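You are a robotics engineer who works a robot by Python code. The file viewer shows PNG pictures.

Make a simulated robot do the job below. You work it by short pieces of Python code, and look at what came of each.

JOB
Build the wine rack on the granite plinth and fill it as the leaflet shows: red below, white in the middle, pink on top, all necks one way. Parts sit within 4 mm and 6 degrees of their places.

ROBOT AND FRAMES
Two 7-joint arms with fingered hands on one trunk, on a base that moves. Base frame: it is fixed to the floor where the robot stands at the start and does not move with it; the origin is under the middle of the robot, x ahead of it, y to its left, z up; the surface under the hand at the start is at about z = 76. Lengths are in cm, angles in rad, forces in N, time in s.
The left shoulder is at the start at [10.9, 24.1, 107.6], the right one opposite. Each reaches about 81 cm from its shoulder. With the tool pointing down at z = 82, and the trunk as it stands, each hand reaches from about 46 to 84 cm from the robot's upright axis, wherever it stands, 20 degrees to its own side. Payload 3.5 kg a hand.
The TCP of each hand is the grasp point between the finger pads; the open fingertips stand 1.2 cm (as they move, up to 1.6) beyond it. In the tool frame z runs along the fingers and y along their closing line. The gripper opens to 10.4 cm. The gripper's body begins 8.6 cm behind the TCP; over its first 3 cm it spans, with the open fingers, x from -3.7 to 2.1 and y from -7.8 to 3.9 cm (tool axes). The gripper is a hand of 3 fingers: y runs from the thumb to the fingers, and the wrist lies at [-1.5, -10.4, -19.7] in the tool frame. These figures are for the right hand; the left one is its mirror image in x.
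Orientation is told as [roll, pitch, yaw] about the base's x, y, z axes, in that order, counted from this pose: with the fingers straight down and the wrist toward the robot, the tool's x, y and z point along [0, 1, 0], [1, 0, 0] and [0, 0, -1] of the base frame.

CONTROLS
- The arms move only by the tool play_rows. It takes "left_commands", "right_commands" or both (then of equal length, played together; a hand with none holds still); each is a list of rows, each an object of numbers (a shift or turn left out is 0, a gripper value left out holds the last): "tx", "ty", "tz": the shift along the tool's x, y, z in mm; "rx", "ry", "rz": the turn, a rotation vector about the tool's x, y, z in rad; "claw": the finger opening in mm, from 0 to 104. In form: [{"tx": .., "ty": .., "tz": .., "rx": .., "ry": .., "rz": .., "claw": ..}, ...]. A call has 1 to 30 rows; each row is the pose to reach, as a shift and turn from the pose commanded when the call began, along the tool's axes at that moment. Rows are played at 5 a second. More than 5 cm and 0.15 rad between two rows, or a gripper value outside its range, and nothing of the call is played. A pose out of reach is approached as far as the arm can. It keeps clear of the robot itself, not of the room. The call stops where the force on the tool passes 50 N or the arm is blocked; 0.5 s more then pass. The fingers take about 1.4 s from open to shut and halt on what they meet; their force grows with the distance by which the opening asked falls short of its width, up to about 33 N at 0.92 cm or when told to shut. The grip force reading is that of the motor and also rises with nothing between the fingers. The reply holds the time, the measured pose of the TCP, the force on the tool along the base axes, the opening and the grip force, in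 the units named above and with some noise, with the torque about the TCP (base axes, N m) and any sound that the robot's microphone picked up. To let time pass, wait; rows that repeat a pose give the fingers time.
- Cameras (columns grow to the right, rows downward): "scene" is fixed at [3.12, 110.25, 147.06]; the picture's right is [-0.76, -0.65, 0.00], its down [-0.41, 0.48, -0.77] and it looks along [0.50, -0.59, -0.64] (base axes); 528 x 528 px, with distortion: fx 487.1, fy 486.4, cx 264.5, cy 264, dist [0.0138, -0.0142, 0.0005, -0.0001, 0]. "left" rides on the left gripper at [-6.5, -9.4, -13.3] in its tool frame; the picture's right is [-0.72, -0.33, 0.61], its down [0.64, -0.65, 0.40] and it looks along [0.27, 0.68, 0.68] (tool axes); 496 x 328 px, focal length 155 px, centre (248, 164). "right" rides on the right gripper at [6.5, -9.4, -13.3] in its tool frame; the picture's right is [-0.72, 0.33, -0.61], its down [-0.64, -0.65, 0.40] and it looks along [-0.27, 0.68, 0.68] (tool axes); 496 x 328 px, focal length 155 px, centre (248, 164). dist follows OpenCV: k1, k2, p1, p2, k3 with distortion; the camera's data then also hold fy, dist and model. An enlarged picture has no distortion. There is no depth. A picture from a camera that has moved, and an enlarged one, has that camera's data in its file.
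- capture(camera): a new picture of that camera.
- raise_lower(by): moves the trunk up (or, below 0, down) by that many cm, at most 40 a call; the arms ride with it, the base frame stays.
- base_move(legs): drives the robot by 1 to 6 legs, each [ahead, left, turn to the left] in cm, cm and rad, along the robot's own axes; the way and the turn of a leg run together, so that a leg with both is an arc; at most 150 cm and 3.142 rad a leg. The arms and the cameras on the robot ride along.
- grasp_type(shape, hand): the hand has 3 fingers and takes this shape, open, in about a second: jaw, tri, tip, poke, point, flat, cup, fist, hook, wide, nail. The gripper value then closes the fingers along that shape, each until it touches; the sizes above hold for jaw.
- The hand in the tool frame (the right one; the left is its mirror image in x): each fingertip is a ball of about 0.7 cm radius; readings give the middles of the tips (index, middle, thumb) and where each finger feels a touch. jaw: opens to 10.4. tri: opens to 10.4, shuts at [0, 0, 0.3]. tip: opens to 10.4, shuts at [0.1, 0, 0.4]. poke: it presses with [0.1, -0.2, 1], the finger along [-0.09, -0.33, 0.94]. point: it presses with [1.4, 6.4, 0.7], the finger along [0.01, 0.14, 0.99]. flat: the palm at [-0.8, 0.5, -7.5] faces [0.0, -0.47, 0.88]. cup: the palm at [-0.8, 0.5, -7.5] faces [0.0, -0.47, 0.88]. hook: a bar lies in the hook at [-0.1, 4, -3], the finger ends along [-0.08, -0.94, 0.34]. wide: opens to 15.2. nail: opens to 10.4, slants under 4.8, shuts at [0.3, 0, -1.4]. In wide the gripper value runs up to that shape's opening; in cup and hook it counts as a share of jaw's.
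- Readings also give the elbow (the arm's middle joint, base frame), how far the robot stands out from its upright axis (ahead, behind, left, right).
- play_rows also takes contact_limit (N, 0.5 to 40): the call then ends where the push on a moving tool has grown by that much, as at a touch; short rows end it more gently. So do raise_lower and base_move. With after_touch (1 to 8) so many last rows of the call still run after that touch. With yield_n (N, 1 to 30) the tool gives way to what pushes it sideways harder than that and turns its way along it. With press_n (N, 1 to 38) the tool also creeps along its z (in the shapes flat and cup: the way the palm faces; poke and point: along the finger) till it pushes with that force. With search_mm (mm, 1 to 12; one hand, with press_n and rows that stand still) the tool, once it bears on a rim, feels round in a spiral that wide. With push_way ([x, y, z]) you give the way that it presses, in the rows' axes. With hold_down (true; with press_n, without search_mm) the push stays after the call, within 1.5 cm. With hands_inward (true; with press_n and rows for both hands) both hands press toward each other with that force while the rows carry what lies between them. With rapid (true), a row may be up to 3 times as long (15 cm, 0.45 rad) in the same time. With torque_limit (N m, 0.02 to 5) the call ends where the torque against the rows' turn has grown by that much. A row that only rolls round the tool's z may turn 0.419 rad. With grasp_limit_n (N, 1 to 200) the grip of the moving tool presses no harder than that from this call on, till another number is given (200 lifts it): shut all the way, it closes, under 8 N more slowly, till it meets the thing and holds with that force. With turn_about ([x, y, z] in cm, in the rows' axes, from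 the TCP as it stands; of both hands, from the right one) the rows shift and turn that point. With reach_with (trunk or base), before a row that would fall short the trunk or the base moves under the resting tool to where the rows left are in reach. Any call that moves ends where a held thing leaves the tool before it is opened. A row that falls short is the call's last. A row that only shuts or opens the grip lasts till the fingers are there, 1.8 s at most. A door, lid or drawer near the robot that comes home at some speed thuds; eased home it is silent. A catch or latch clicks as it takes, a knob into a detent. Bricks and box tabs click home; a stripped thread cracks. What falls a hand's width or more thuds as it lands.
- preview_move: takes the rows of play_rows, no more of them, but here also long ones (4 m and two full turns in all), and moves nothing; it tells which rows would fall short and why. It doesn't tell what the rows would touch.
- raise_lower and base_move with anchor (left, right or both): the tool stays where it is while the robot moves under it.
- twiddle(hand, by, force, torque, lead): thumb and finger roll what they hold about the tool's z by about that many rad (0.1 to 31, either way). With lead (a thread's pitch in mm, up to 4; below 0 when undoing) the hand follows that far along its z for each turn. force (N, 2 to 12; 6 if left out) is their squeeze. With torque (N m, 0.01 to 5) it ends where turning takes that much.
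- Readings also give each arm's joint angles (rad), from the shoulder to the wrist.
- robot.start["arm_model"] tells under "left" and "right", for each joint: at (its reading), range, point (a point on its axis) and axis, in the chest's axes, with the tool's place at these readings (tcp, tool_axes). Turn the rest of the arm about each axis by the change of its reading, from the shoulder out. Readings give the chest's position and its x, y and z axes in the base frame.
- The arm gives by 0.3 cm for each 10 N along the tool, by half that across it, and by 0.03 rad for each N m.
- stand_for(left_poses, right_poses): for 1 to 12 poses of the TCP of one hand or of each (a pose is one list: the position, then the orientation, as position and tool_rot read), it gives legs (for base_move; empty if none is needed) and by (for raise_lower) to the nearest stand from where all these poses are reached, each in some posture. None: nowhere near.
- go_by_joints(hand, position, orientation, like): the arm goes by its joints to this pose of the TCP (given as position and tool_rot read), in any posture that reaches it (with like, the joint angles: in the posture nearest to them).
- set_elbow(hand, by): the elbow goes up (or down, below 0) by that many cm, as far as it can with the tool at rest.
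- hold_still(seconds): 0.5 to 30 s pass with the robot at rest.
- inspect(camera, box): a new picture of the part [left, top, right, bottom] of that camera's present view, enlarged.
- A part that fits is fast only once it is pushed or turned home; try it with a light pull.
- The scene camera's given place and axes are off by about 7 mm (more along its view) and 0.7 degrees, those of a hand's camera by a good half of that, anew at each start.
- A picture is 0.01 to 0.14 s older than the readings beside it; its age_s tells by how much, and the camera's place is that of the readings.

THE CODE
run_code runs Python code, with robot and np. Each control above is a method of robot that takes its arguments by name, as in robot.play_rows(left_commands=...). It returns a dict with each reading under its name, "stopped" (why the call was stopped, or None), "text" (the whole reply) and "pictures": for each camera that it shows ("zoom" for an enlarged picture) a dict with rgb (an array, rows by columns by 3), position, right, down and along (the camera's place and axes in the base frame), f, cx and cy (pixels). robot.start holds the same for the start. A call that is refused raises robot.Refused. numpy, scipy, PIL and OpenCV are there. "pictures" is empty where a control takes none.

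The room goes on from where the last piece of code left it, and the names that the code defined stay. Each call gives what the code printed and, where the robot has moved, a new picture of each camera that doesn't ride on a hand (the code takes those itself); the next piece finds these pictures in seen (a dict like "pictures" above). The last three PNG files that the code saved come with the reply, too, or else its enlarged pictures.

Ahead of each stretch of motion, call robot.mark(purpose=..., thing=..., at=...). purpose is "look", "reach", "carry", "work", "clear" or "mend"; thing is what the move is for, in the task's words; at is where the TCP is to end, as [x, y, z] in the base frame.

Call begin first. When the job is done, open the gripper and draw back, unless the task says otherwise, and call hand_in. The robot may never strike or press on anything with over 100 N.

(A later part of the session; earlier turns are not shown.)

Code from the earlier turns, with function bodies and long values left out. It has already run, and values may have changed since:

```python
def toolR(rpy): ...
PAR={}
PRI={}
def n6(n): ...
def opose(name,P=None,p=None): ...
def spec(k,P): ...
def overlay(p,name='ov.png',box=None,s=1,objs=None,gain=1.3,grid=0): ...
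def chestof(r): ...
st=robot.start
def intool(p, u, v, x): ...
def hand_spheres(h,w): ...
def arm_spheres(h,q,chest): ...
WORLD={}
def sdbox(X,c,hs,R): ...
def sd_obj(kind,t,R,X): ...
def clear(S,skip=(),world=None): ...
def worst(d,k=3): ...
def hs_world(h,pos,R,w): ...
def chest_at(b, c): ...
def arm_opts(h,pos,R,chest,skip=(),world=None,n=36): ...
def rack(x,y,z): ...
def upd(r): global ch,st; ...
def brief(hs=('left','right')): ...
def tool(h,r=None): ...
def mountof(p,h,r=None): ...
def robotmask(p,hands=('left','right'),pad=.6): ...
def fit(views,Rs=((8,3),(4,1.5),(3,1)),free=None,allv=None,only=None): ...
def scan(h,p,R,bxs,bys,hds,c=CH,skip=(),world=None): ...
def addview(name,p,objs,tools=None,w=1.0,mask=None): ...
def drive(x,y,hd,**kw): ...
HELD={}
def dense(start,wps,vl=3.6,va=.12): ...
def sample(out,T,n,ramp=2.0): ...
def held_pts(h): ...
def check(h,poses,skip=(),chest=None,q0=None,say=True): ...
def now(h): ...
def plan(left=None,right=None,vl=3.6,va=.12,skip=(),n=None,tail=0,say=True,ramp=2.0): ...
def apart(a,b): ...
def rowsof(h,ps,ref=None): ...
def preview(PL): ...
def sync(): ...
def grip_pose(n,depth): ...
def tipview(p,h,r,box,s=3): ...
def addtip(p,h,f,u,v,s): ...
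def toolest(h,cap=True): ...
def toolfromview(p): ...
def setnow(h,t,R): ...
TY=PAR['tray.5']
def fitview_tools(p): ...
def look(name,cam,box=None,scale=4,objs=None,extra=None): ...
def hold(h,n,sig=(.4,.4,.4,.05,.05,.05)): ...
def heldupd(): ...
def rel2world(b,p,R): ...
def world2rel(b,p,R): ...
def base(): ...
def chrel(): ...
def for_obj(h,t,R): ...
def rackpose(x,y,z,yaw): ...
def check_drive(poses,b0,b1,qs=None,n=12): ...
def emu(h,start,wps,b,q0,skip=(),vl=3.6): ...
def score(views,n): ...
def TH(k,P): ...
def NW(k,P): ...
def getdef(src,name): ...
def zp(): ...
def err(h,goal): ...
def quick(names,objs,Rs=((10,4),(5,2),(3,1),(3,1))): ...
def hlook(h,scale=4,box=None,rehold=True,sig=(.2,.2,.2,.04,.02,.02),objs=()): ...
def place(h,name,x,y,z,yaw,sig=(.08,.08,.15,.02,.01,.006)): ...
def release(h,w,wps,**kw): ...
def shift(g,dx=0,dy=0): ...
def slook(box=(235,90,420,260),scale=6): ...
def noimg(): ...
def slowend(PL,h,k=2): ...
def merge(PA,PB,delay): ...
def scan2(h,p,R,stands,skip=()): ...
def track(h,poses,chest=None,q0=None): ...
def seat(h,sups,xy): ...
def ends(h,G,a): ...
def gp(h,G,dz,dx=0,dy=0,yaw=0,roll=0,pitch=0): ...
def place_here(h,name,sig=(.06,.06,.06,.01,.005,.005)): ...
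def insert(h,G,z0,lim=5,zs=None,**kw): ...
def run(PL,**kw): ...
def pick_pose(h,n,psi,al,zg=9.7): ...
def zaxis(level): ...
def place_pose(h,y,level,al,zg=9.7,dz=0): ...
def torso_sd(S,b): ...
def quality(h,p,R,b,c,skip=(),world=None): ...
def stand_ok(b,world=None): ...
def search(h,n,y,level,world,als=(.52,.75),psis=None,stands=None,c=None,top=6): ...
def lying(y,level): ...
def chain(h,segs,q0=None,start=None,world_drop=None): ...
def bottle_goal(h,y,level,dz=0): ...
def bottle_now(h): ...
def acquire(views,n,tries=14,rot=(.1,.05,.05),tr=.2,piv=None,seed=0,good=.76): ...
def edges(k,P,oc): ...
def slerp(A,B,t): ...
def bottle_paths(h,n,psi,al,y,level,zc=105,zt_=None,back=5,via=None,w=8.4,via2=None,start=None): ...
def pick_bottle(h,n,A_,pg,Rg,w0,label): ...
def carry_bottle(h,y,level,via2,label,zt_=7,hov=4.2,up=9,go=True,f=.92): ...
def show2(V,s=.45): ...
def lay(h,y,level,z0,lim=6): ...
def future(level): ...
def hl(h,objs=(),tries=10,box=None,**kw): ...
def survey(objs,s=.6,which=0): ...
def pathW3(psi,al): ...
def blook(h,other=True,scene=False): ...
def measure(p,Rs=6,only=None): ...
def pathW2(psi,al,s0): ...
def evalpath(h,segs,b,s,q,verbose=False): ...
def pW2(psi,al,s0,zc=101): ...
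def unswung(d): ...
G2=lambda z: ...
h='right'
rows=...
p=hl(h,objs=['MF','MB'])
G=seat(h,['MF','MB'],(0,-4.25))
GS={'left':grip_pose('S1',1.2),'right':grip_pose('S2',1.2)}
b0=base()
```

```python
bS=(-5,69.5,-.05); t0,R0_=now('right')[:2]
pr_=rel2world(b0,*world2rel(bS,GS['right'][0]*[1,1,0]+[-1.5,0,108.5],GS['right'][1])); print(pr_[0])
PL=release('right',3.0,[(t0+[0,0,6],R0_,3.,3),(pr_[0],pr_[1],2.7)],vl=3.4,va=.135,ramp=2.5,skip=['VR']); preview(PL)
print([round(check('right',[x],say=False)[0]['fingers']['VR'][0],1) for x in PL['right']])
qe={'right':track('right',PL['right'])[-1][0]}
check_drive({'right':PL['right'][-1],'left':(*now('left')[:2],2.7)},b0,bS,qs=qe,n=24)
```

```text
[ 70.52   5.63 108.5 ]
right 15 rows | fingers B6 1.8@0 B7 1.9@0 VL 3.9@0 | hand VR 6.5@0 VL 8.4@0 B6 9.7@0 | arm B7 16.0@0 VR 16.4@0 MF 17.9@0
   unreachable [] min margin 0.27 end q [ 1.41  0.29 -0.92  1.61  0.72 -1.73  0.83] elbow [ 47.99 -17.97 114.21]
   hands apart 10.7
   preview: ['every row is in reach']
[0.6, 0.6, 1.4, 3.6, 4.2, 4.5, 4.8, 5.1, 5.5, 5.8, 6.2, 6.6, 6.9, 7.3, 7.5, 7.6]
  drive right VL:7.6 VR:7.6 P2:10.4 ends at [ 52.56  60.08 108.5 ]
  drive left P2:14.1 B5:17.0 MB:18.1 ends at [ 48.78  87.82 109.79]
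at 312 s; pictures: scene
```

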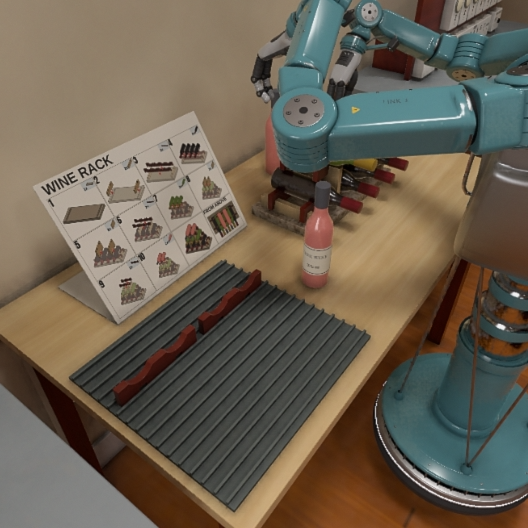

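```python
robot.mark(purpose='clear',thing='upright',at=pr_[0].tolist())
run(PL); brief()
for n_ in ('VL','VR'):
    for i,x in enumerate(n6(n_)): PRI[x]=(PRI[x][0],[.06,.06,.04,.015,.005,.008][i])
V=survey(['VL','VR'],which=1)
```

```text
t 316.7 stopped None base [12.53, 11.87, 0.005] chest [16.8, 12.05, 121.09] pitch 0.123
left [65.23, 33.12, 109.77] [0.003, 0.008, 0.118] F [0.6, 0.5, 0.1] M [0.0, -0.02, 0.0] w 2.89 0.1 q [ 1.46  0.74 -0.96  1.96  0.94 -1.79  1.05] elb [42.06, 54.83, 117.11]
right [70.32, 5.67, 108.37] [-0.003, 0.001, 0.12] F [-0.3, -0.1, -0.3] M [-0.01, -0.01, -0.01] w 2.73 0.0 q [ 1.37  0.26 -0.86  1.61  0.67 -1.76  0.79] elb [47.67, -17.39, 113.36]
fit VL 0.81 VR 0.82
VL [-0.03  4.22 14.  ] [-3.  6.  7.] sd [0.1 0.1 0.1 0.9 1.  0.5]
VR [ 0.09 -4.31 13.97] [3. 3. 7.] sd [0.2 0.1 0.1 1.2 1.8 0.7]
at 317 s; pictures: scene, o1.png
```

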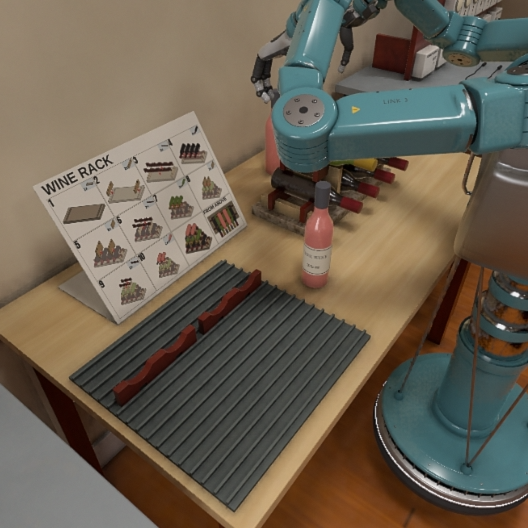

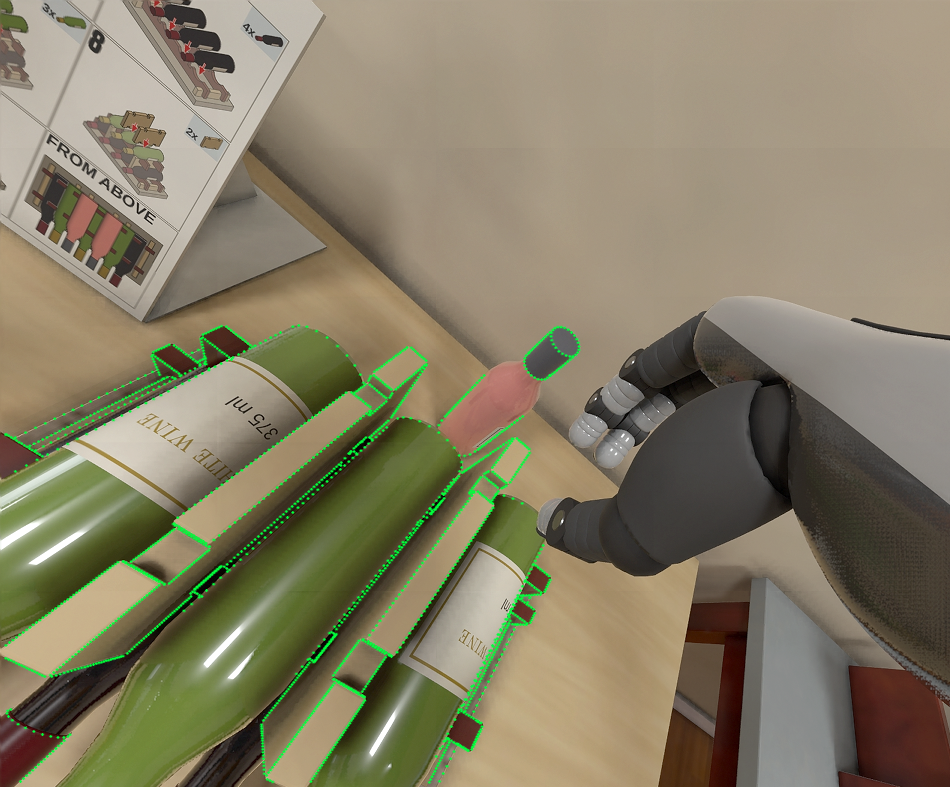

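```python
robot.mark(purpose='reach',thing='short rails',at=GS['right'][0].tolist())
drive(*bS); brief()
pl=hl('left',objs=['S1']); pr=hl('right',objs=['S2'])
for n_ in ['S1','S2']: print(n_,opose(n_)[0],opose(n_)[1][:,0],opose(n_)[1][:,2])
GS={'left':grip_pose('S1',1.2),'right':grip_pose('S2',1.2)}
PL=plan(left=[(GS['left'][0]+[0,0,6],GS['left'][1],2.7,3),(*GS['left'],2.7)],right=[(GS['right'][0]+[0,0,6],GS['right'][1],2.7,3),(*GS['right'],2.7)],vl=3.4,ramp=2.5,tail=1,skip=['S1','S2'])
preview(PL)
show2([pl,pr])
```

```text
t 320.2 stopped None base [-4.5, 69.19, -0.064] chest [0.28, 68.73, 121.15] pitch 0.123
left [49.89, 86.05, 109.81] [0.004, 0.007, 0.046] F [1.2, -0.3, 0.4] M [0.0, 0.05, -0.05] w 2.89 0.1 q [ 1.45  0.74 -0.96  1.96  0.94 -1.79  1.05] elb [28.5, 109.21, 116.99]
right [53.14, 58.24, 108.25] [-0.002, 0.001, 0.051] F [0.2, 0.2, -0.3] M [0.0, -0.01, -0.01] w 2.73 0.0 q [ 1.37  0.26 -0.86  1.61  0.67 -1.76  0.79] elb [28.99, 36.98, 113.16]
  view corr [-0.2  0.5 -0.5 -0.8  0.6 -1.3]
  view corr [ 0.9 -0.7 -0.7 -0.6 -0.4 -1.2]
S1 [52.78 80.04 76.89] [-0.06  1.    0.  ] [0. 0. 1.]
S2 [54.08 60.11 76.89] [-0.07  1.    0.  ] [0. 0. 1.]
left 13 rows | fingers tray 1.2@11 table 2.5@11 leaflet 13.2@11 | hand S1 5.7@11 tray 9.2@11 table 10.5@11 | arm table3 13.8@11 S1 16.1@11 tray 17.3@11
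   unreachable [] min margin 0.26 end q [ 1.05  0.52 -1.36  1.55  0.4  -1.2   1.3 ] elbow [ 27.   103.71 104.89]
right 13 rows | fingers tray 1.2@11 table 2.5@11 leaflet 13.0@11 | hand S2 5.7@11 tray 9.2@11 P2 10.0@10 | arm P2 7.0@9 S2 16.1@11 tray 17.3@11
   unreachable [] min margin 0.28 end q [ 0.96  0.23 -1.13  1.29  0.34 -1.11  0.88] elbow [ 23.46  38.78 101.74]
   hands apart 2.6
   preview: ['every row is in reach']
at 320 s; pictures: scene, o1.png
```

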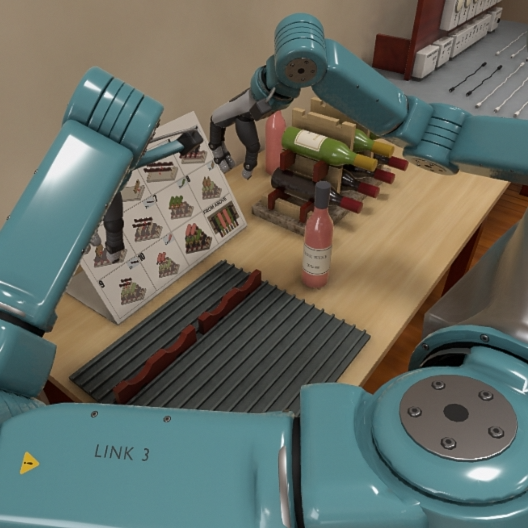

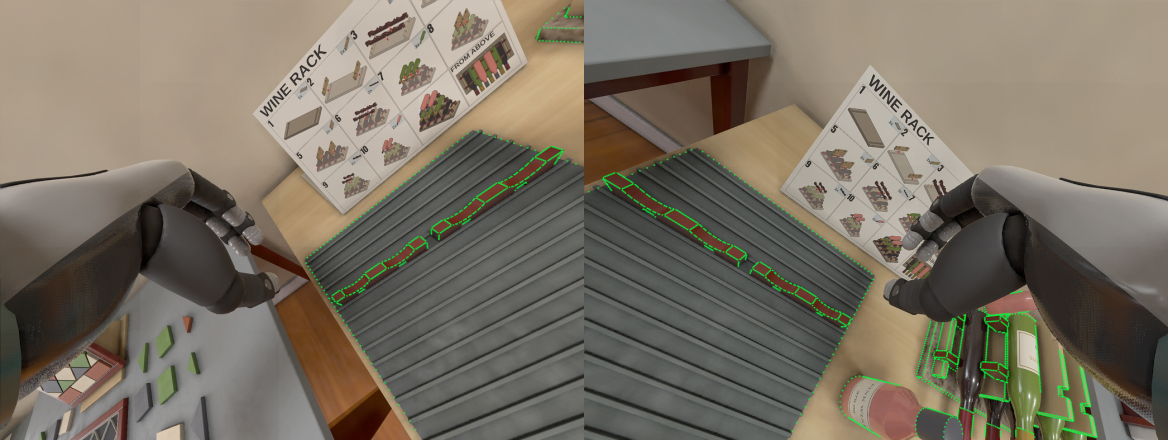

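```python
for hh_ in PL: PL[hh_]+=[(*GS[hh_],0.)]
robot.mark(purpose='reach',thing='short rails',at=GS['left'][0].tolist())
run(PL,grasp_limit_n=16); brief()
for hh_,n_ in (('left','S1'),('right','S2')):
    setnow(hh_,*toolest(hh_)); hold(hh_,n_); print(st[hh_+'_fingertips'],st.get(hh_+'_touch'))
heldupd()
pl=hl('left'); pr=hl('right'); show2([pl,pr])
```

```text
t 324.5 stopped None base [-4.52, 69.24, -0.064] chest [0.15, 68.83, 121.16] pitch 0.123
left [52.8, 80.14, 79.74] [0.001, -0.001, 0.063] F [0.2, -0.8, -0.3] M [0.02, 0.0, 0.01] w 0.9 15.9 q [ 0.98  0.51 -1.27  1.55  0.36 -1.22  1.24] elb [26.28, 103.46, 103.52]
right [53.98, 60.23, 79.69] [0.001, -0.003, 0.06] F [0.2, -0.5, -0.1] M [0.02, -0.01, -0.04] w 1.05 16.2 q [ 0.93  0.21 -1.08  1.28  0.31 -1.12  0.86] elb [22.95, 39.02, 101.14]
[[-0.56, 0.89, 0.42], [1.07, 1.02, 0.39], [-0.08, -1.42, 0.28]] [[-0.65, 0.5, 0.44], [1.06, 0.45, 0.31], [0.06, -0.93, 0.3]]
[[0.54, 1.15, 0.45], [-1.04, 1.34, 0.33], [-0.03, -1.1, 0.23]] [[0.57, 0.81, 0.37], [-1.15, 0.86, 0.27], [0.01, -0.6, 0.28]]
left S1h90 t [-0.14 -0.07  2.89] long [ 1.    -0.002  0.001] up [ 0.001  0.002 -1.   ] sd [0 0 0 0 0 0]
right S2h91 t [-0.2   0.09  2.91] long [ 1.    -0.006  0.001] up [ 0.001  0.003 -1.   ] sd [0 0 0 0 0 0]
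Lv124 S1h92 score 0.81 t [-0.14 -0.12  2.89] x [ 1.    -0.007 -0.005] z [-0.006 -0.041 -0.999]
  view corr [ 0.2  0.4  0.  -1.2  0.5  1. ]
Rv125 S2h93 score 0.70 t [-0.21  0.    2.9 ] x [1.    0.001 0.01 ] z [ 0.01   0.033 -0.999]
  view corr [-0.1  0.2 -0.  -0.3 -0.8 -0.5]
at 325 s; pictures: scene, o1.png
```

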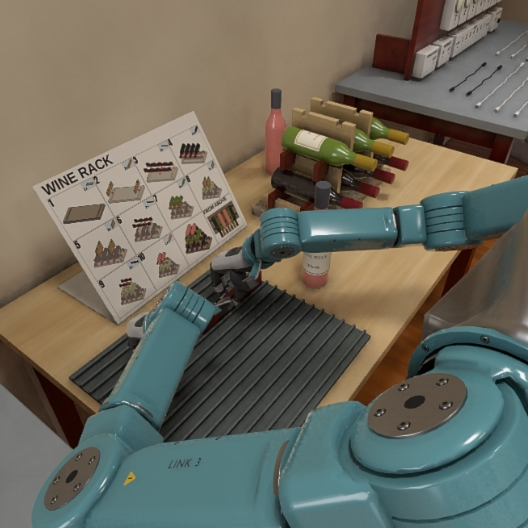

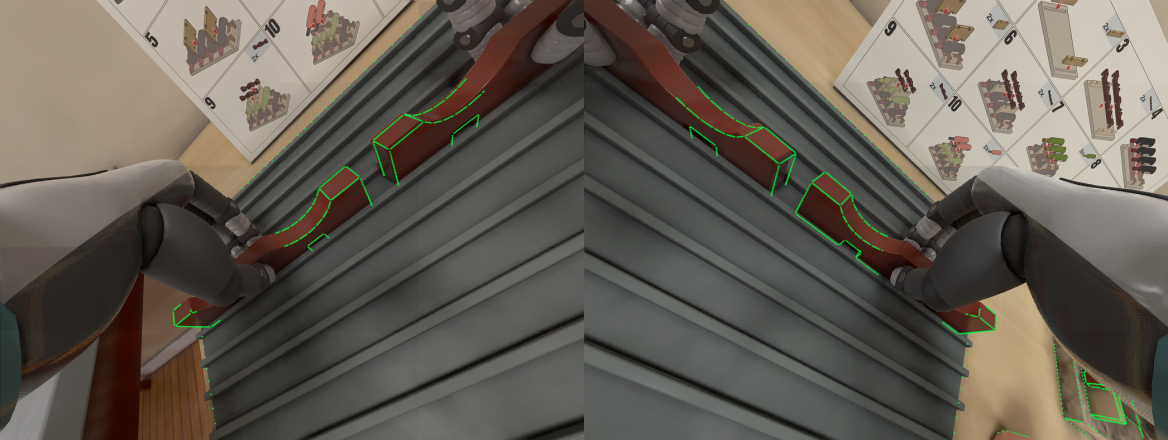

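```python
b0=base(); Rt=toolR([0,0,TY])
zs_=opose('VL')[0][2]+spec('U',PAR)[1]-2*PAR['nd']+2.9; print('seat TCP z',zs_)
for bP in [(10,6,0),(10,10.5,0),(6,8,0)]:
    print(bP)
    car={'left':(rack(4.8,0.5,108),Rt),'right':(rack(-3,-21,108),Rt)}
    WP={}
    for hh_ in car:
        p_,R_=rel2world(b0,*world2rel(bP,*car[hh_])); t0,R0_=now(hh_)[:2]; print(hh_,p_)
        WP[hh_]=[(t0+[0,0,6],R0_,0,3),(p_,R_,0)]
    PL=plan(**WP,vl=3.6,va=.115,ramp=2.5)
    qe={hh_:track(hh_,PL[hh_])[-1][0] for hh_ in PL}
    check_drive({hh_:PL[hh_][-1] for hh_ in PL},b0,bP,qs=qe,n=24)
    for hh_,x_ in (('left',4.8),('right',-4.8)):
        s=(*car[hh_],0); e,q=emu(hh_,s,[(rack(x_,0,107),s[1],0,3),(rack(x_,0,zs_),s[1],0)],bP,qe[hh_])
```

```text
seat TCP z 100.31500296912164
(10, 6, 0)
left [ 56.7   70.73 108.  ]
right [ 48.92  49.22 108.  ]
left 11 rows | fingers tray 2.3@0 table 3.6@0 leaflet 14.0@0 | hand tray 10.3@0 table 11.6@0 table3 15.7@0 | held tray 0.4@0 table 1.7@0 table3 8.7@0 | arm table3 13.6@0 tray 18.3@0 table 19.6@0
   unreachable [] min margin 0.34 end q [ 1.54  0.23 -1.11  1.42  0.75 -1.67  1.03] elbow [ 33.7   95.1  117.59]
right 11 rows | fingers tray 2.4@0 table 3.7@0 P2 8.2@8 | hand P2 9.9@4 tray 10.4@0 table 11.7@0 | held tray 0.5@0 table 1.8@0 P2 1.9@7 | arm P2 7.5@1 tray 17.8@0 table 18.6@0
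   unreachable [] min margin 0.26 end q [ 1.35  0.61 -0.89  1.89  0.86 -1.73  0.88] elbow [ 24.63  27.64 113.94]
   hands apart 2.0
  drive left VL:5.2 VR:5.3 B7:8.2 ends at [ 71.   11.4 108. ]
  drive right P2:5.0 VL:5.2 VR:5.2 ends at [ 64.61 -10.56 108.  ]
left 4 rows | fingers VL 1.8@3 VR 2.3@3 B6 2.4@3 | hand VL 7.9@3 VR 8.3@3 B6 10.4@3 | held VR -1.4@3 VL -1.1@3 B7 0.6@3 | arm P2 8.7@3 VL 13.5@3 B5 15.5@3
   unreachable [] min margin 0.36 end q [ 1.4   0.23 -1.17  1.43  0.65 -1.56  1.08] elbow [ 45.67  34.49 113.34]
right 10 rows | fingers VR 1.9@9 VL 2.2@9 B6 2.5@9 | hand VR 7.9@9 VL 8.2@9 B6 10.5@9 | held VR -1.4@9 VL -1.1@9 B5 0.5@9 | arm VR 16.1@9 VL 17.1@9 B7 18.3@9
   unreachable [] min margin 0.27 end q [ 1.52  0.13 -1.41  1.67  0.77 -1.62  1.38] elbow [ 46.58 -19.26 116.22]
(10, 10.5, 0)
left [ 56.42  66.24 108.  ]
right [ 48.63  44.73 108.  ]
left 12 rows | fingers tray 2.2@0 table 3.5@0 leaflet 14.0@0 | hand tray 10.2@0 table 11.5@0 table3 15.7@0 | held tray 0.4@0 table 1.7@0 table3 8.7@0 | arm table3 13.5@0 tray 18.2@0 table 19.5@0
   unreachable [] min margin 0.34 end q [ 1.55  0.09 -1.1   1.31  0.7  -1.67  1.04] elbow [ 33.76  90.89 117.82]
right 12 rows | fingers tray 2.4@0 table 3.7@0 P2 5.3@8 | hand P2 8.7@5 tray 10.4@0 table 11.7@0 | held tray 0.5@0 P2 1.0@8 table 1.8@0 | arm P2 7.5@1 tray 17.8@0 table 18.6@0
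   unreachable [] min margin 0.29 end q [ 1.29  0.71 -0.8   1.91  0.89 -1.71  0.78] elbow [ 22.43  25.16 113.25]
   hands apart 2.0
  drive left VL:5.2 VR:5.3 B7:8.2 ends at [ 71.   11.4 108. ]
  drive right P2:4.9 VL:5.1 VR:5.2 ends at [ 64.61 -10.56 108.  ]
left 4 rows | fingers VL 1.8@3 VR 2.3@3 B6 2.4@3 | hand VL 7.9@3 VR 8.3@3 B6 10.4@3 | held VR -1.4@3 VL -1.1@3 B7 0.6@3 | arm P2 9.0@3 VL 13.7@3 B5 15.8@3
   unreachable [] min margin 0.36 end q [ 1.42  0.1  -1.19  1.32  0.62 -1.55  1.11] elbow [ 46.13  34.93 113.85]
right 10 rows | fingers VR 1.9@9 VL 2.2@9 B6 2.5@9 | hand VR 7.9@9 VL 8.2@9 B6 10.5@9 | held VR -1.4@9 VL -1.1@9 B5 0.5@9 | arm VR 16.0@9 VL 17.1@9 B7 18.0@9
   unreachable [] min margin 0.26 end q [ 1.49  0.27 -1.37  1.79  0.77 -1.63  1.34] elbow [ 45.96 -19.03 115.44]
(6, 8, 0)
left [ 60.57  68.48 108.  ]
right [ 52.78  46.97 108.  ]
left 11 rows | fingers tray 2.3@0 table 3.6@0 leaflet 14.1@0 | hand tray 10.3@0 table 11.6@0 table3 15.8@0 | held tray 0.5@0 table 1.8@0 table3 8.7@0 | arm table3 13.7@0 tray 18.4@0 table 19.6@0
   unreachable [] min margin 0.45 end q [ 1.59  0.09 -1.11  1.12  0.73 -1.55  0.93] elbow [ 33.86  91.01 118.97]
right 11 rows | fingers tray 2.4@0 table 3.7@0 P2 7.8@8 | hand P2 9.3@4 tray 10.4@0 table 11.7@0 | held tray 0.6@0 table 1.9@0 P2 4.1@7 | arm P2 7.5@1 tray 17.8@0 table 18.6@0
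   unreachable [] min margin 0.31 end q [ 1.32  0.56 -0.8   1.72  0.8  -1.69  0.71] elbow [ 25.2   28.89 113.04]
   hands apart 2.0
  drive left VL:5.2 VR:5.3 B7:8.2 ends at [ 71.   11.4 108. ]
  drive right VL:5.2 VR:5.2 P2:6.4 ends at [ 64.61 -10.56 108.  ]
left 4 rows | fingers VL 1.8@3 VR 2.3@3 B6 2.4@3 | hand VL 7.9@3 VR 8.3@3 B6 10.4@3 | held VR -1.4@3 VL -1.1@3 B7 0.6@3 | arm P2 10.8@3 VL 13.9@3 VR 16.1@3
   unreachable [] min margin 0.48 end q [ 1.45  0.1  -1.16  1.14  0.64 -1.44  0.98] elbow [ 42.32  32.32 114.69]
right 10 rows | fingers VR 1.9@9 VL 2.2@9 B6 2.5@9 | hand VR 7.9@9 VL 8.2@9 B6 10.5@9 | held VR -1.4@9 VL -1.1@9 B5 0.5@9 | arm VR 15.9@9 VL 17.1@9 B7 17.1@9
   unreachable [] min margin 0.28 end q [ 1.42  0.14 -1.26  1.55  0.68 -1.6   1.17] elbow [ 42.05 -17.6  113.67]
at 325 s; pictures: none, as the robot has not moved
```

```python
def world3():
    Wf={k:v for k,v in WORLD.items() if k[:2] not in('S1','S2')}
    zl=opose('VL')[0][2]+spec('U',PAR)[1]-2*PAR['nd']
    for s in(1,-1): Wf['s%d'%s]=('S',*rackpose(s*4.8,0,zl,np.pi/2))
    return Wf
W0=dict(WORLD); H0=dict(HELD)
print(list(WORLD))
Wf=world3(); WORLD.clear(); WORLD.update(Wf); HELD.clear()
h='left'
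def pP2(psi,al,s0,y=4.25):
    pg,Rg=pick_pose(h,'P2',np.radians(psi),al); hh=Rg[:,2]*[1,1,0]; hh/=np.linalg.norm(hh); t0,R0_=s0[:2]; top=pg-hh*9; top[2]=104
    A_=[(t0+[0,0,8],R0_,3,4),(np.array([60,36,112]),slerp(R0_,Rg,.5),6,10),(top,slerp(R0_,Rg,.92),8.2,8),(pg-hh*3+[0,0,4],Rg,8.2,3),(pg,Rg,8.2)]
    pp,Rp=place_pose(h,y,3,al+.08); B_=[(pg+[2,0,22],Rg,0,8),(np.array([57,27,116]),slerp(Rg,Rp,.55),0,10),(pp+[0,0,10],slerp(Rg,Rp,.92),0,5),(pp+[0,0,0],Rp,0)]
    return A_,B_,pg,Rg
s=(rack(4.8,0,zs_),Rt,3.)
for b in [(6,8,0),(10,8,0),(4,10,.15)]:
    Q=track(h,[s],chest_at(b,chrel()),np.array([1.45,.1,-1.16,1.14,.64,-1.44,.98]))[0][0]
    for psi in (-20,-40,-55,-70,-85,-100):
        A_,B_,pg,Rg=pP2(psi,.45,s)
        o,_,_=evalpath(h,[(A_,['P2','s1'],None),(B_,['s1','s-1'],'P2')],b,s,Q)
        print(b,psi); [print('     ',{k:(float(v) if isinstance(v,np.floating) else v) for k,v in x.items()}) for x in o]
WORLD.clear();WORLD.update(W0);HELD.clear();HELD.update(H0)
```

```text
['tray', 'plinth', 'FR', 'FL', 'LF', 'LB', 'MF', 'MB', 'UL', 'VL', 'UR', 'VR', 'B1', 'B4', 'B3', 'B2', 'B5', 'B7', 'B6', 'P1', 'P2']
(6, 8, 0) -20
      {'unreach': 7}
(6, 8, 0) -40
      {'unreach': 3}
(6, 8, 0) -55
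      {'n': 23, 'dq': 0.69, 'torso': 19.2, 'mg': -0.0, 'q6': 0.02, 'elb': 113, 'fingers': 'VL 2.2', 'hand': 'P2 3.5', 'arm': 'P2 10.5'}
      {'n': 27, 'dq': 0.37, 'torso': 21.8, 'mg': -0.0, 'q6': 0.02, 'elb': 117, 'fingers': 'VL 3.1', 'hand': 's-1 7.5', 'arm': 'tray 12.2', 'held': 'VL 0.0'}
(6, 8, 0) -70
      {'n': 23, 'dq': 3.11, 'torso': 19.2, 'mg': -0.0, 'q6': 0.33, 'elb': 99, 'fingers': 'VL 2.2', 'hand': 'P2 3.5', 'arm': 'P2 10.5'}
      {'n': 26, 'dq': 0.45, 'torso': 23.2, 'mg': -0.0, 'q6': 0.28, 'elb': 115, 'fingers': 'VL 3.1', 'hand': 's-1 7.5', 'arm': 'tray 12.2', 'held': 'VL 0.0'}
(6, 8, 0) -85
      {'n': 22, 'dq': 2.67, 'torso': 19.3, 'mg': 0.01, 'q6': 0.58, 'elb': 102, 'fingers': 'VL 2.2', 'hand': 'P2 3.5', 'arm': 'tray 10.7'}
      {'n': 25, 'dq': 0.2, 'torso': 24.5, 'mg': -0.0, 'q6': 0.47, 'elb': 103, 'fingers': 'VL 3.1', 'hand': 's-1 7.5', 'arm': 'tray 12.2', 'held': 'VL 0.0'}
(6, 8, 0) -100
      {'n': 22, 'dq': 0.23, 'torso': 19.3, 'mg': 0.43, 'q6': 1.2, 'elb': 99, 'fingers': 'VL 2.2', 'hand': 'P2 3.5', 'arm': 'tray 10.7'}
      {'n': 24, 'dq': 0.16, 'torso': 23.5, 'mg': 0.55, 'q6': 1.24, 'elb': 99, 'fingers': 'VL 3.1', 'hand': 's-1 7.5', 'arm': 'tray 12.2', 'held': 'VL 0.0'}
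(10, 8, 0) -20
      {'unreach': 8}
(10, 8, 0) -40
      {'unreach': 5}
(10, 8, 0) -55
      {'n': 23, 'dq': 0.45, 'torso': 20.2, 'mg': -0.0, 'q6': 0.08, 'elb': 114, 'fingers': 'VL 2.2', 'hand': 'P2 3.5', 'arm': 'P2 9.5'}
      {'n': 27, 'dq': 0.85, 'torso': 18.6, 'mg': 0.01, 'q6': 0.02, 'elb': 118, 'fingers': 'VL 3.1', 'hand': 's-1 7.5', 'arm': 'tray 12.2', 'held': 'VL 0.0'}
(10, 8, 0) -70
      {'n': 23, 'dq': 1.45, 'torso': 20.2, 'mg': -0.0, 'q6': 0.36, 'elb': 106, 'fingers': 'VL 2.2', 'hand': 'P2 3.5', 'arm': 'P2 9.4'}
      {'n': 26, 'dq': 0.52, 'torso': 20.4, 'mg': -0.0, 'q6': 0.18, 'elb': 118, 'fingers': 'VL 3.1', 'hand': 's-1 7.5', 'arm': 'tray 12.2', 'held': 'VL 0.0'}
(10, 8, 0) -85
      {'n': 22, 'dq': 1.85, 'torso': 20.2, 'mg': 0.0, 'q6': 0.56, 'elb': 100, 'fingers': 'VL 2.2', 'hand': 'P2 3.5', 'arm': 'P2 9.5'}
      {'n': 25, 'dq': 0.42, 'torso': 21.0, 'mg': -0.0, 'q6': 0.35, 'elb': 118, 'fingers': 'VL 3.1', 'hand': 's-1 7.5', 'arm': 'tray 12.2', 'held': 'VL 0.0'}
(10, 8, 0) -100
      {'n': 22, 'dq': 2.65, 'torso': 20.2, 'mg': 0.0, 'q6': 0.82, 'elb': 105, 'fingers': 'VL 2.2', 'hand': 'P2 3.5', 'arm': 'P2 9.5'}
      {'n': 24, 'dq': 0.21, 'torso': 20.9, 'mg': 0.0, 'q6': 0.37, 'elb': 106, 'fingers': 'VL 3.1', 'hand': 's-1 7.5', 'arm': 'tray 12.2', 'held': 'VL 0.0'}
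Traceback (most recent call last):
  File "code158", line 17, in <module>
    Q=track(h,[s],chest_at(b,chrel()),np.array([1.45,.1,-1.16,1.14,.64,-1.44,.98]))[0][0]
      ~~~~~~~~~~~~~~~~~~~~~~~~~~~~~~~~~~~~~~~~~~~~~~~~~~~~~~~~~~~~~~~~~~~~~~~~~~~~~~~~^^^
TypeError: 'NoneType' object is not subscriptable
at 325 s; pictures: none, as the robot has not moved
```

```python
def fl(x): return {k:(float(v) if isinstance(v,np.floating) else v) for k,v in x.items()}
try:
    for b in [(6,8,0),(6,11,0),(4,8,0),(8,11,0)]:
        Q=track(h,[s],chest_at(b,chrel()),np.array([1.45,.1,-1.16,1.14,.64,-1.44,.98]))[0]
        if Q is None: print(b,'no'); continue
        for psi in (-95,-102,-110,-118):
            A_,B_,pg,Rg=pP2(psi,.45,s)
            o,_,_=evalpath(h,[(A_,['P2','s1'],None),(B_,['s1','s-1'],'P2')],b,s,Q[0])
            print(b,psi); [print('     ',fl(x)) for x in o]
finally:
    WORLD.clear();WORLD.update(W0);HELD.clear();HELD.update(H0)
print(HELD.keys(),list(WORLD))
```

```text
(6, 8, 0) -95
      {'n': 22, 'dq': 0.32, 'torso': 19.3, 'mg': 0.42, 'q6': 1.09, 'elb': 98, 'fingers': 'VL 2.2', 'hand': 'P2 3.5', 'arm': 'tray 10.7'}
      {'n': 24, 'dq': 0.16, 'torso': 23.3, 'mg': 0.56, 'q6': 1.19, 'elb': 98, 'fingers': 'VL 3.1', 'hand': 's-1 7.5', 'arm': 'tray 12.2', 'held': 'VL 0.0'}
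(6, 8, 0) -102
      {'n': 22, 'dq': 0.21, 'torso': 19.3, 'mg': 0.43, 'q6': 1.26, 'elb': 99, 'fingers': 'VL 2.2', 'hand': 'P2 3.5', 'arm': 'tray 10.7'}
      {'n': 24, 'dq': 0.15, 'torso': 23.3, 'mg': 0.52, 'q6': 1.26, 'elb': 99, 'fingers': 'VL 3.1', 'hand': 's-1 7.5', 'arm': 'tray 12.1', 'held': 'VL 0.0'}
(6, 8, 0) -110
      {'n': 22, 'dq': 0.15, 'torso': 19.2, 'mg': 0.43, 'q6': 1.38, 'elb': 100, 'fingers': 'VL 2.2', 'hand': 'P2 3.5', 'arm': 'tray 10.7'}
      {'n': 24, 'dq': 0.15, 'torso': 23.5, 'mg': 0.48, 'q6': 1.24, 'elb': 101, 'fingers': 'VL 3.1', 'hand': 's-1 7.5', 'arm': 'tray 12.1', 'held': 'VL 0.0'}
(6, 8, 0) -118
      {'n': 22, 'dq': 0.15, 'torso': 19.2, 'mg': 0.35, 'q6': 1.45, 'elb': 101, 'fingers': 'VL 2.2', 'hand': 'P2 3.5', 'arm': 'tray 10.7'}
      {'n': 23, 'dq': 0.13, 'torso': 23.5, 'mg': 0.43, 'q6': 1.24, 'elb': 102, 'fingers': 'VL 3.1', 'hand': 's-1 7.5', 'arm': 'tray 12.2', 'held': 'VL 0.0'}
(6, 11, 0) -95
      {'n': 22, 'dq': 0.3, 'torso': 17.9, 'mg': 0.39, 'q6': 1.1, 'elb': 97, 'fingers': 'VL 2.2', 'hand': 'P2 3.5', 'arm': 'tray 10.7'}
      {'n': 24, 'dq': 0.16, 'torso': 22.5, 'mg': 0.56, 'q6': 1.17, 'elb': 97, 'fingers': 'VL 3.1', 'hand': 's-1 7.5', 'arm': 'tray 12.2', 'held': 'VL 0.0'}
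(6, 11, 0) -102
      {'n': 22, 'dq': 0.22, 'torso': 17.9, 'mg': 0.39, 'q6': 1.22, 'elb': 98, 'fingers': 'VL 2.2', 'hand': 'P2 3.5', 'arm': 'tray 10.7'}
      {'n': 24, 'dq': 0.16, 'torso': 22.5, 'mg': 0.54, 'q6': 1.23, 'elb': 98, 'fingers': 'VL 3.1', 'hand': 's-1 7.5', 'arm': 'tray 12.1', 'held': 'VL 0.0'}
(6, 11, 0) -110
      {'n': 22, 'dq': 0.18, 'torso': 17.9, 'mg': 0.39, 'q6': 1.37, 'elb': 99, 'fingers': 'VL 2.2', 'hand': 'P2 3.5', 'arm': 'tray 10.7'}
      {'n': 24, 'dq': 0.15, 'torso': 22.5, 'mg': 0.49, 'q6': 1.24, 'elb': 99, 'fingers': 'VL 3.1', 'hand': 's-1 7.5', 'arm': 'tray 12.1', 'held': 'VL 0.0'}
(6, 11, 0) -118
      {'n': 22, 'dq': 0.17, 'torso': 17.9, 'mg': 0.39, 'q6': 1.45, 'elb': 100, 'fingers': 'VL 2.2', 'hand': 'P2 3.5', 'arm': 'P2 10.7'}
      {'n': 23, 'dq': 0.13, 'torso': 22.5, 'mg': 0.44, 'q6': 1.24, 'elb': 100, 'fingers': 'VL 3.1', 'hand': 's-1 7.5', 'arm': 'tray 12.2', 'held': 'VL 0.0'}
(4, 8, 0) -95
      {'n': 22, 'dq': 0.23, 'torso': 18.6, 'mg': 0.43, 'q6': 1.18, 'elb': 98, 'fingers': 'VL 2.2', 'hand': 'P2 3.5', 'arm': 'tray 10.7'}
      {'n': 24, 'dq': 0.15, 'torso': 23.0, 'mg': 0.55, 'q6': 1.21, 'elb': 98, 'fingers': 'VL 3.1', 'hand': 's-1 7.5', 'arm': 'tray 12.2', 'held': 'VL 0.0'}
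(4, 8, 0) -102
      {'n': 22, 'dq': 0.18, 'torso': 18.6, 'mg': 0.43, 'q6': 1.29, 'elb': 99, 'fingers': 'VL 2.2', 'hand': 'P2 3.5', 'arm': 'tray 10.7'}
      {'n': 24, 'dq': 0.15, 'torso': 23.1, 'mg': 0.52, 'q6': 1.23, 'elb': 99, 'fingers': 'VL 3.1', 'hand': 's-1 7.5', 'arm': 'tray 12.1', 'held': 'VL 0.0'}
(4, 8, 0) -110
      {'n': 22, 'dq': 0.17, 'torso': 18.6, 'mg': 0.43, 'q6': 1.39, 'elb': 101, 'fingers': 'VL 2.2', 'hand': 'P2 3.5', 'arm': 'tray 10.7'}
      {'n': 24, 'dq': 0.14, 'torso': 23.3, 'mg': 0.48, 'q6': 1.22, 'elb': 101, 'fingers': 'VL 3.1', 'hand': 's-1 7.5', 'arm': 'tray 12.1', 'held': 'VL 0.0'}
(4, 8, 0) -118
      {'n': 22, 'dq': 0.16, 'torso': 18.6, 'mg': 0.31, 'q6': 1.4, 'elb': 102, 'fingers': 'VL 2.2', 'hand': 'P2 3.5', 'arm': 'tray 10.7'}
      {'n': 23, 'dq': 0.12, 'torso': 23.5, 'mg': 0.43, 'q6': 1.2, 'elb': 102, 'fingers': 'VL 3.1', 'hand': 's-1 7.5', 'arm': 'tray 12.2', 'held': 'VL 0.0'}
(8, 11, 0) -95
      {'n': 22, 'dq': 0.3, 'torso': 18.5, 'mg': 0.37, 'q6': 1.19, 'elb': 95, 'fingers': 'VL 2.2', 'hand': 'P2 3.5', 'arm': 'P2 10.0'}
      {'n': 24, 'dq': 0.14, 'torso': 20.8, 'mg': 0.51, 'q6': 1.28, 'elb': 96, 'fingers': 'VL 3.1', 'hand': 's-1 7.5', 'arm': 'tray 11.7', 'held': 'VL 0.0'}
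(8, 11, 0) -102
      {'n': 22, 'dq': 0.24, 'torso': 18.5, 'mg': 0.37, 'q6': 1.28, 'elb': 96, 'fingers': 'VL 2.2', 'hand': 'P2 3.5', 'arm': 'P2 9.9'}
      {'n': 24, 'dq': 0.14, 'torso': 22.4, 'mg': 0.48, 'q6': 1.28, 'elb': 97, 'fingers': 'VL 3.1', 'hand': 's-1 7.5', 'arm': 'tray 12.1', 'held': 'VL 0.0'}
(8, 11, 0) -110
      {'n': 22, 'dq': 0.19, 'torso': 18.5, 'mg': 0.38, 'q6': 1.3, 'elb': 99, 'fingers': 'VL 2.2', 'hand': 'P2 3.5', 'arm': 'P2 10.5'}
      {'n': 24, 'dq': 0.16, 'torso': 22.5, 'mg': 0.5, 'q6': 1.26, 'elb': 99, 'fingers': 'VL 3.1', 'hand': 's-1 7.5', 'arm': 'tray 12.1', 'held': 'VL 0.0'}
(8, 11, 0) -118
      {'n': 22, 'dq': 0.16, 'torso': 18.5, 'mg': 0.38, 'q6': 1.43, 'elb': 100, 'fingers': 'VL 2.2', 'hand': 'P2 3.5', 'arm': 'P2 10.4'}
      {'n': 23, 'dq': 0.14, 'torso': 22.4, 'mg': 0.42, 'q6': 1.28, 'elb': 100, 'fingers': 'VL 3.1', 'hand': 's-1 7.5', 'arm': 'tray 12.2', 'held': 'VL 0.0'}
dict_keys(['left', 'right']) ['tray', 'plinth', 'FR', 'FL', 'LF', 'LB', 'MF', 'MB', 'UL', 'VL', 'UR', 'VR', 'B1', 'B4', 'B3', 'B2', 'B5', 'B7', 'B6', 'P1', 'P2']
at 325 s; pictures: none, as the robot has not moved
```

```python
bP=(6,8,0); b0=base()
car={'left':(rack(4.3,1,108.5),Rt),'right':(rack(-3,-20.5,109),Rt)}
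WP={}
for hh_ in car:
    p_,R_=rel2world(b0,*world2rel(bP,*car[hh_])); t0,R0_=now(hh_)[:2]
    WP[hh_]=[(t0+[0,0,6],R0_,0,3),(t0+[2,-1.5,23],slerp(R0_,R_,.5),0,6),(p_,R_,0)]
PL=plan(**WP,vl=3.6,va=.115,ramp=2.5); preview(PL)
qe={hh_:track(hh_,PL[hh_])[-1][0] for hh_ in PL}
check_drive({hh_:PL[hh_][-1] for hh_ in PL},b0,bP,qs=qe,n=24)
print([round(apart(a,b),1) for a,b in zip(PL['left'],PL['right'])])
```

```text
left 12 rows | fingers tray 2.3@0 table 3.6@0 leaflet 14.0@0 | hand tray 10.3@0 table 11.6@0 table3 15.7@0 | held tray 0.5@0 table 1.8@0 table3 8.7@0 | arm table3 13.6@0 tray 18.3@0 table 19.6@0
   unreachable [] min margin 0.37 end q [ 1.58  0.11 -1.09  1.17  0.72 -1.58  0.93] elbow [ 33.88  91.59 118.77]
right 12 rows | fingers tray 2.4@0 table 3.7@0 P2 9.6@11 | hand P2 10.3@0 tray 10.4@0 table 11.7@0 | held tray 0.6@0 table 1.9@0 P2 6.6@9 | arm P2 7.5@1 tray 17.8@0 table 18.6@0
   unreachable [] min margin 0.30 end q [ 1.37  0.56 -0.83  1.71  0.83 -1.69  0.73] elbow [ 25.55  28.92 114.17]
   hands apart 2.0
   preview: ['every row is in reach']
  drive left VL:5.7 VR:5.8 B6:8.8 ends at [ 70.47  11.87 108.5 ]
  drive right VL:6.2 VR:6.2 P2:7.2 ends at [ 64.57 -10.06 109.  ]
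[np.float64(2.0), np.float64(2.0), np.float64(2.0), np.float64(2.1), np.float64(2.1), np.float64(2.1), np.float64(2.3), np.float64(2.7), np.float64(3.9), np.float64(5.4), np.float64(6.4), np.float64(6.8)]
at 325 s; pictures: scene
```

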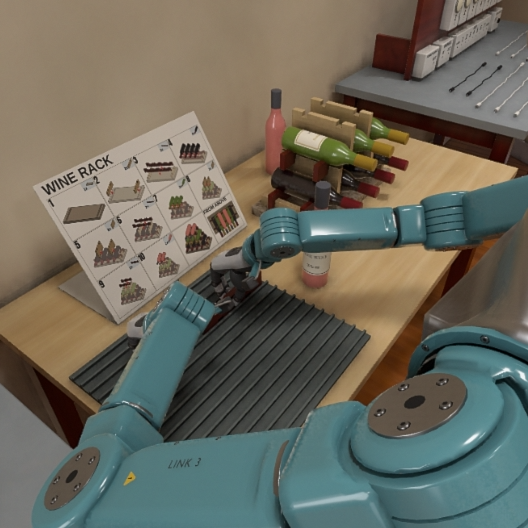

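```python
robot.mark(purpose='carry',thing='short rails',at=rack(4.8,0,zs_).tolist())
run(PL); brief()
assert not st['stopped']
drive(*bP); brief()
pl=hl('left',objs=['VL','VR']); pr=hl('right',objs=['VL','VR']); show2([pl,pr])
h='left'; G=seat(h,['VL','VR'],(4.8,0)); ends(h,G,4.25)
```

```text
t 327.4 stopped None base [-4.52, 69.24, -0.064] chest [0.22, 68.73, 121.06] pitch 0.124
left [60.24, 68.75, 108.56] [-0.004, 0.002, 0.01] F [0.0, 0.1, 0.3] M [0.02, -0.03, 0.01] w 0.89 15.6 q [ 1.59  0.11 -1.11  1.16  0.74 -1.57  0.94] elb [34.02, 91.37, 118.99]
right [53.01, 47.35, 108.88] [-0.003, 0.0, 0.006] F [0.0, 0.2, -0.8] M [-0.03, -0.02, -0.04] w 1.04 15.9 q [ 1.32  0.51 -0.75  1.7   0.77 -1.74  0.68] elb [25.79, 30.2, 112.83]
t 331.0 stopped None base [5.32, 7.18, -0.027] chest [10.05, 7.06, 120.96] pitch 0.124
left [69.93, 9.32, 108.51] [-0.004, 0.001, 0.048] F [0.4, -0.2, -0.1] M [-0.03, 0.02, -0.01] w 0.88 16.2 q [ 1.59  0.11 -1.11  1.17  0.74 -1.57  0.94] elb [42.79, 31.17, 119.3]
right [63.63, -12.19, 108.97] [-0.003, 0.0, 0.042] F [0.6, 0.8, -0.6] M [-0.03, -0.01, -0.01] w 1.06 16.1 q [ 1.32  0.51 -0.75  1.7   0.76 -1.74  0.68] elb [37.35, -30.55, 112.66]
Lv126 S1h94 score 0.89 t [-0.11 -0.11  2.89] x [ 0.999 -0.029 -0.015] z [-0.017 -0.047 -0.999]
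  view corr [-0.8 -1.   1.4 -1.1  3.8  0.5]
Rv127 S2h95 score 0.84 t [-0.21  0.03  2.89] x [1.    0.008 0.001] z [ 0.001  0.02  -1.   ]
  view corr [ 0.  -0.7 -0.1 -0.3  0.7 -3.2]
  seat [ 4.83  0.05 22.48] span 8.56 dz 0.01 yaw-rack 0.0119
  off mm [-12.47 -15.85  82.59] mrad [ 10.3 -45.6  -2.1]
   end [-0.1  4.2  0. ] off mm [-12.4 -15.9  83. ]
   end [ 0.1 -4.2 -0. ] off mm [-12.6 -15.9  82.2]
at 331 s; pictures: scene, o1.png
```

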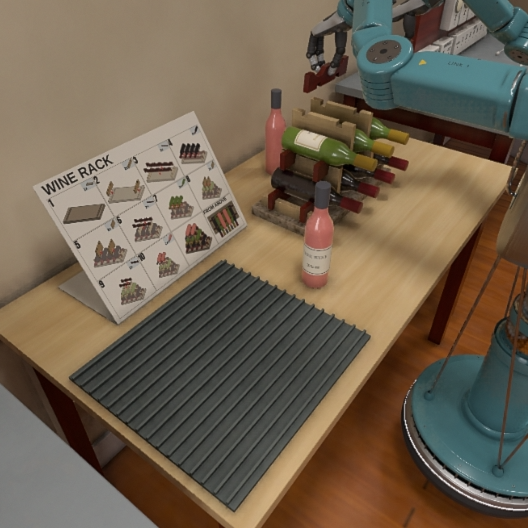

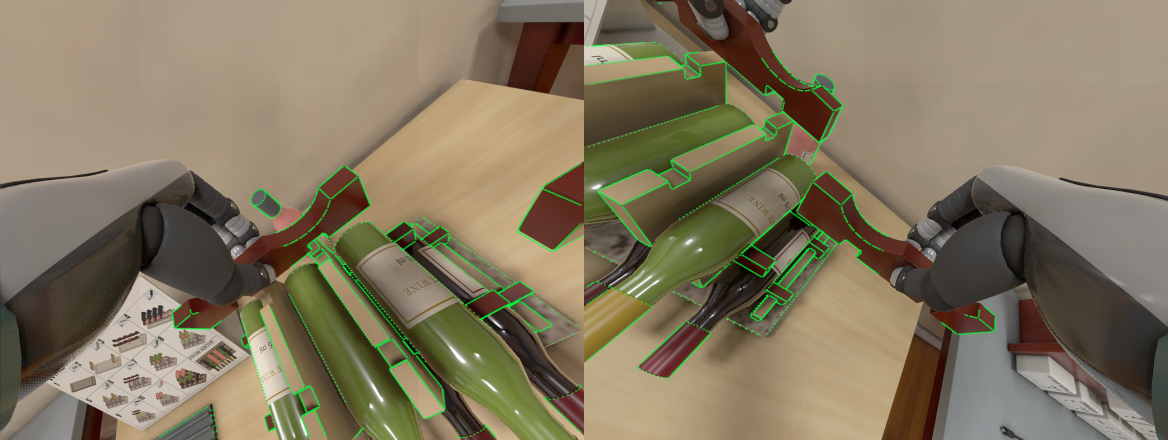

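```python
PL=plan(left=[(*gp(h,G,50),1.5),gp(h,G,30.5)],vl=2.0,ramp=2.5,tail=1)
robot.mark(purpose='carry',thing='short rail',at=gp(h,G,0)[0].tolist())
run(PL); brief([h])
p=hl(h,objs=['VL','VR']); G=seat(h,['VL','VR'],(4.8,0)); ends(h,G,4.25); overlay(p,'o1.png',s=.6)
```

```text
left 6 rows | fingers VL 3.1@4 VR 3.7@4 B6 5.4@4 | hand VL 10.6@4 VR 11.1@4 B6 13.3@4 | held VR 0.6@4 VL 0.6@4 B7 3.6@4 | arm P2 12.8@4 VL 16.7@4 B5 18.8@4
   unreachable [] min margin 0.45 end q [ 1.52  0.14 -1.13  1.1   0.75 -1.47  0.9 ] elbow [ 42.68  31.88 116.67]
   hands apart 7.2
t 332.2 stopped None base [5.33, 7.14, -0.027] chest [10.16, 6.98, 121.02] pitch 0.124
left [71.16, 11.2, 103.24] [-0.014, 0.041, 0.046] F [-0.7, -0.4, -0.8] M [0.02, -0.05, -0.01] w 0.88 16.3 q [ 1.51  0.14 -1.11  1.11  0.73 -1.48  0.9 ] elb [42.73, 32.0, 116.44]
Lv128 S1h96 score 0.88 t [-0.11 -0.11  2.89] x [ 0.999 -0.03  -0.016] z [-0.018 -0.046 -0.999]
  view corr [-1.3  0.5  0.6 -2.9  3.6 -1. ]
  seat [ 4.86  0.01 22.5 ] span 8.56 dz 0.03 yaw-rack 0.0106
  off mm [-0.5   0.1  30.12] mrad [ 4.  -0.3  1.2]
   end [-0.   4.2  0. ] off mm [-0.6  0.1 30.3]
   end [ 0.  -4.2 -0. ] off mm [-0.4  0.1 30. ]
at 332 s; pictures: scene, o1.png
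```

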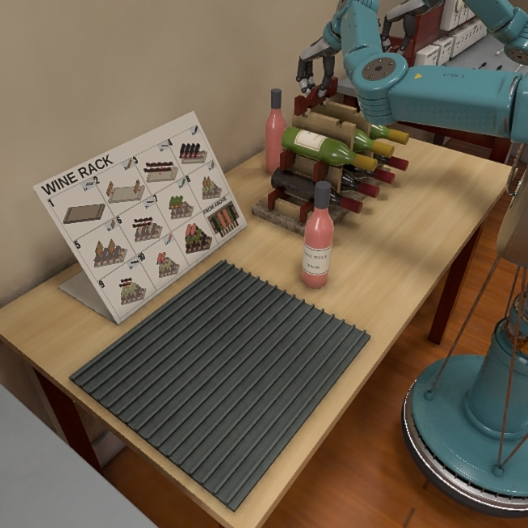

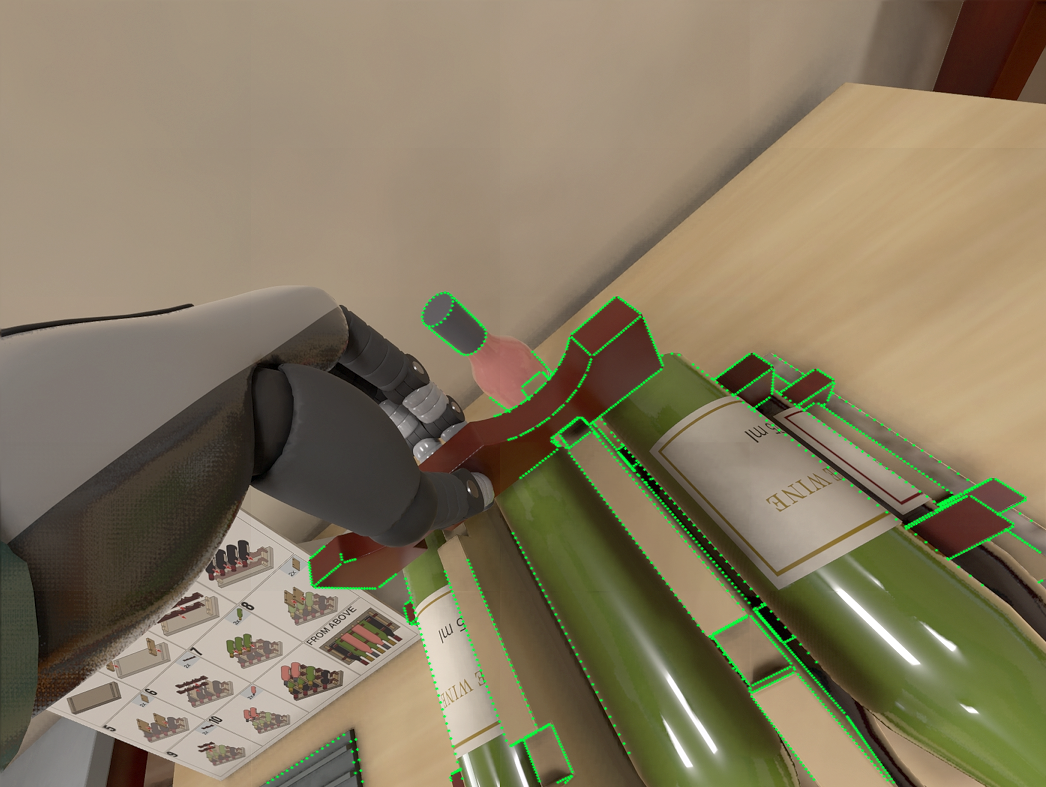

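```python
e,_=err(h,G(0))
robot.mark(purpose='carry',thing='short rail',at=gp(h,G,0)[0].tolist())
r=insert(h,G,30.5,dx=.4*e[0],dy=.4*e[1],zs=[29,27,24,20.5,16.5,13,9.5,5.5,2,0,-1.2])
p=hl(h,objs=['VL','VR']); G=seat(h,['VL','VR'],(4.8,0)); ends(h,G,4.25); overlay(p,'o1.png',s=.6)
```

```text
off mm [-0.5   0.1  30.12] mrad [ 4.  -0.3  1.2]
left F [0.0, -0.3, 2.6] M [0.02, 0.0, 0.01] elb [42.19, 32.13, 114.86] t 334.8
Lv129 S1h97 score 0.84 t [-0.08 -0.12  2.88] x [ 0.999 -0.03  -0.024] z [-0.025 -0.047 -0.999]
  view corr [-1.2 -0.2  0.6 -1.  -0.8 -1.8]
  seat [ 4.91  0.01 22.48] span 8.54 dz -0.01 yaw-rack 0.0328
  off mm [-0.35 -0.13  0.55] mrad [  4.7   0.8 -19.8]
   end [-0.1  4.2  0. ] off mm [ 0.5 -0.1  0.7]
   end [ 0.1 -4.2 -0. ] off mm [-1.2 -0.2  0.3]
at 335 s; pictures: scene, o1.png
```

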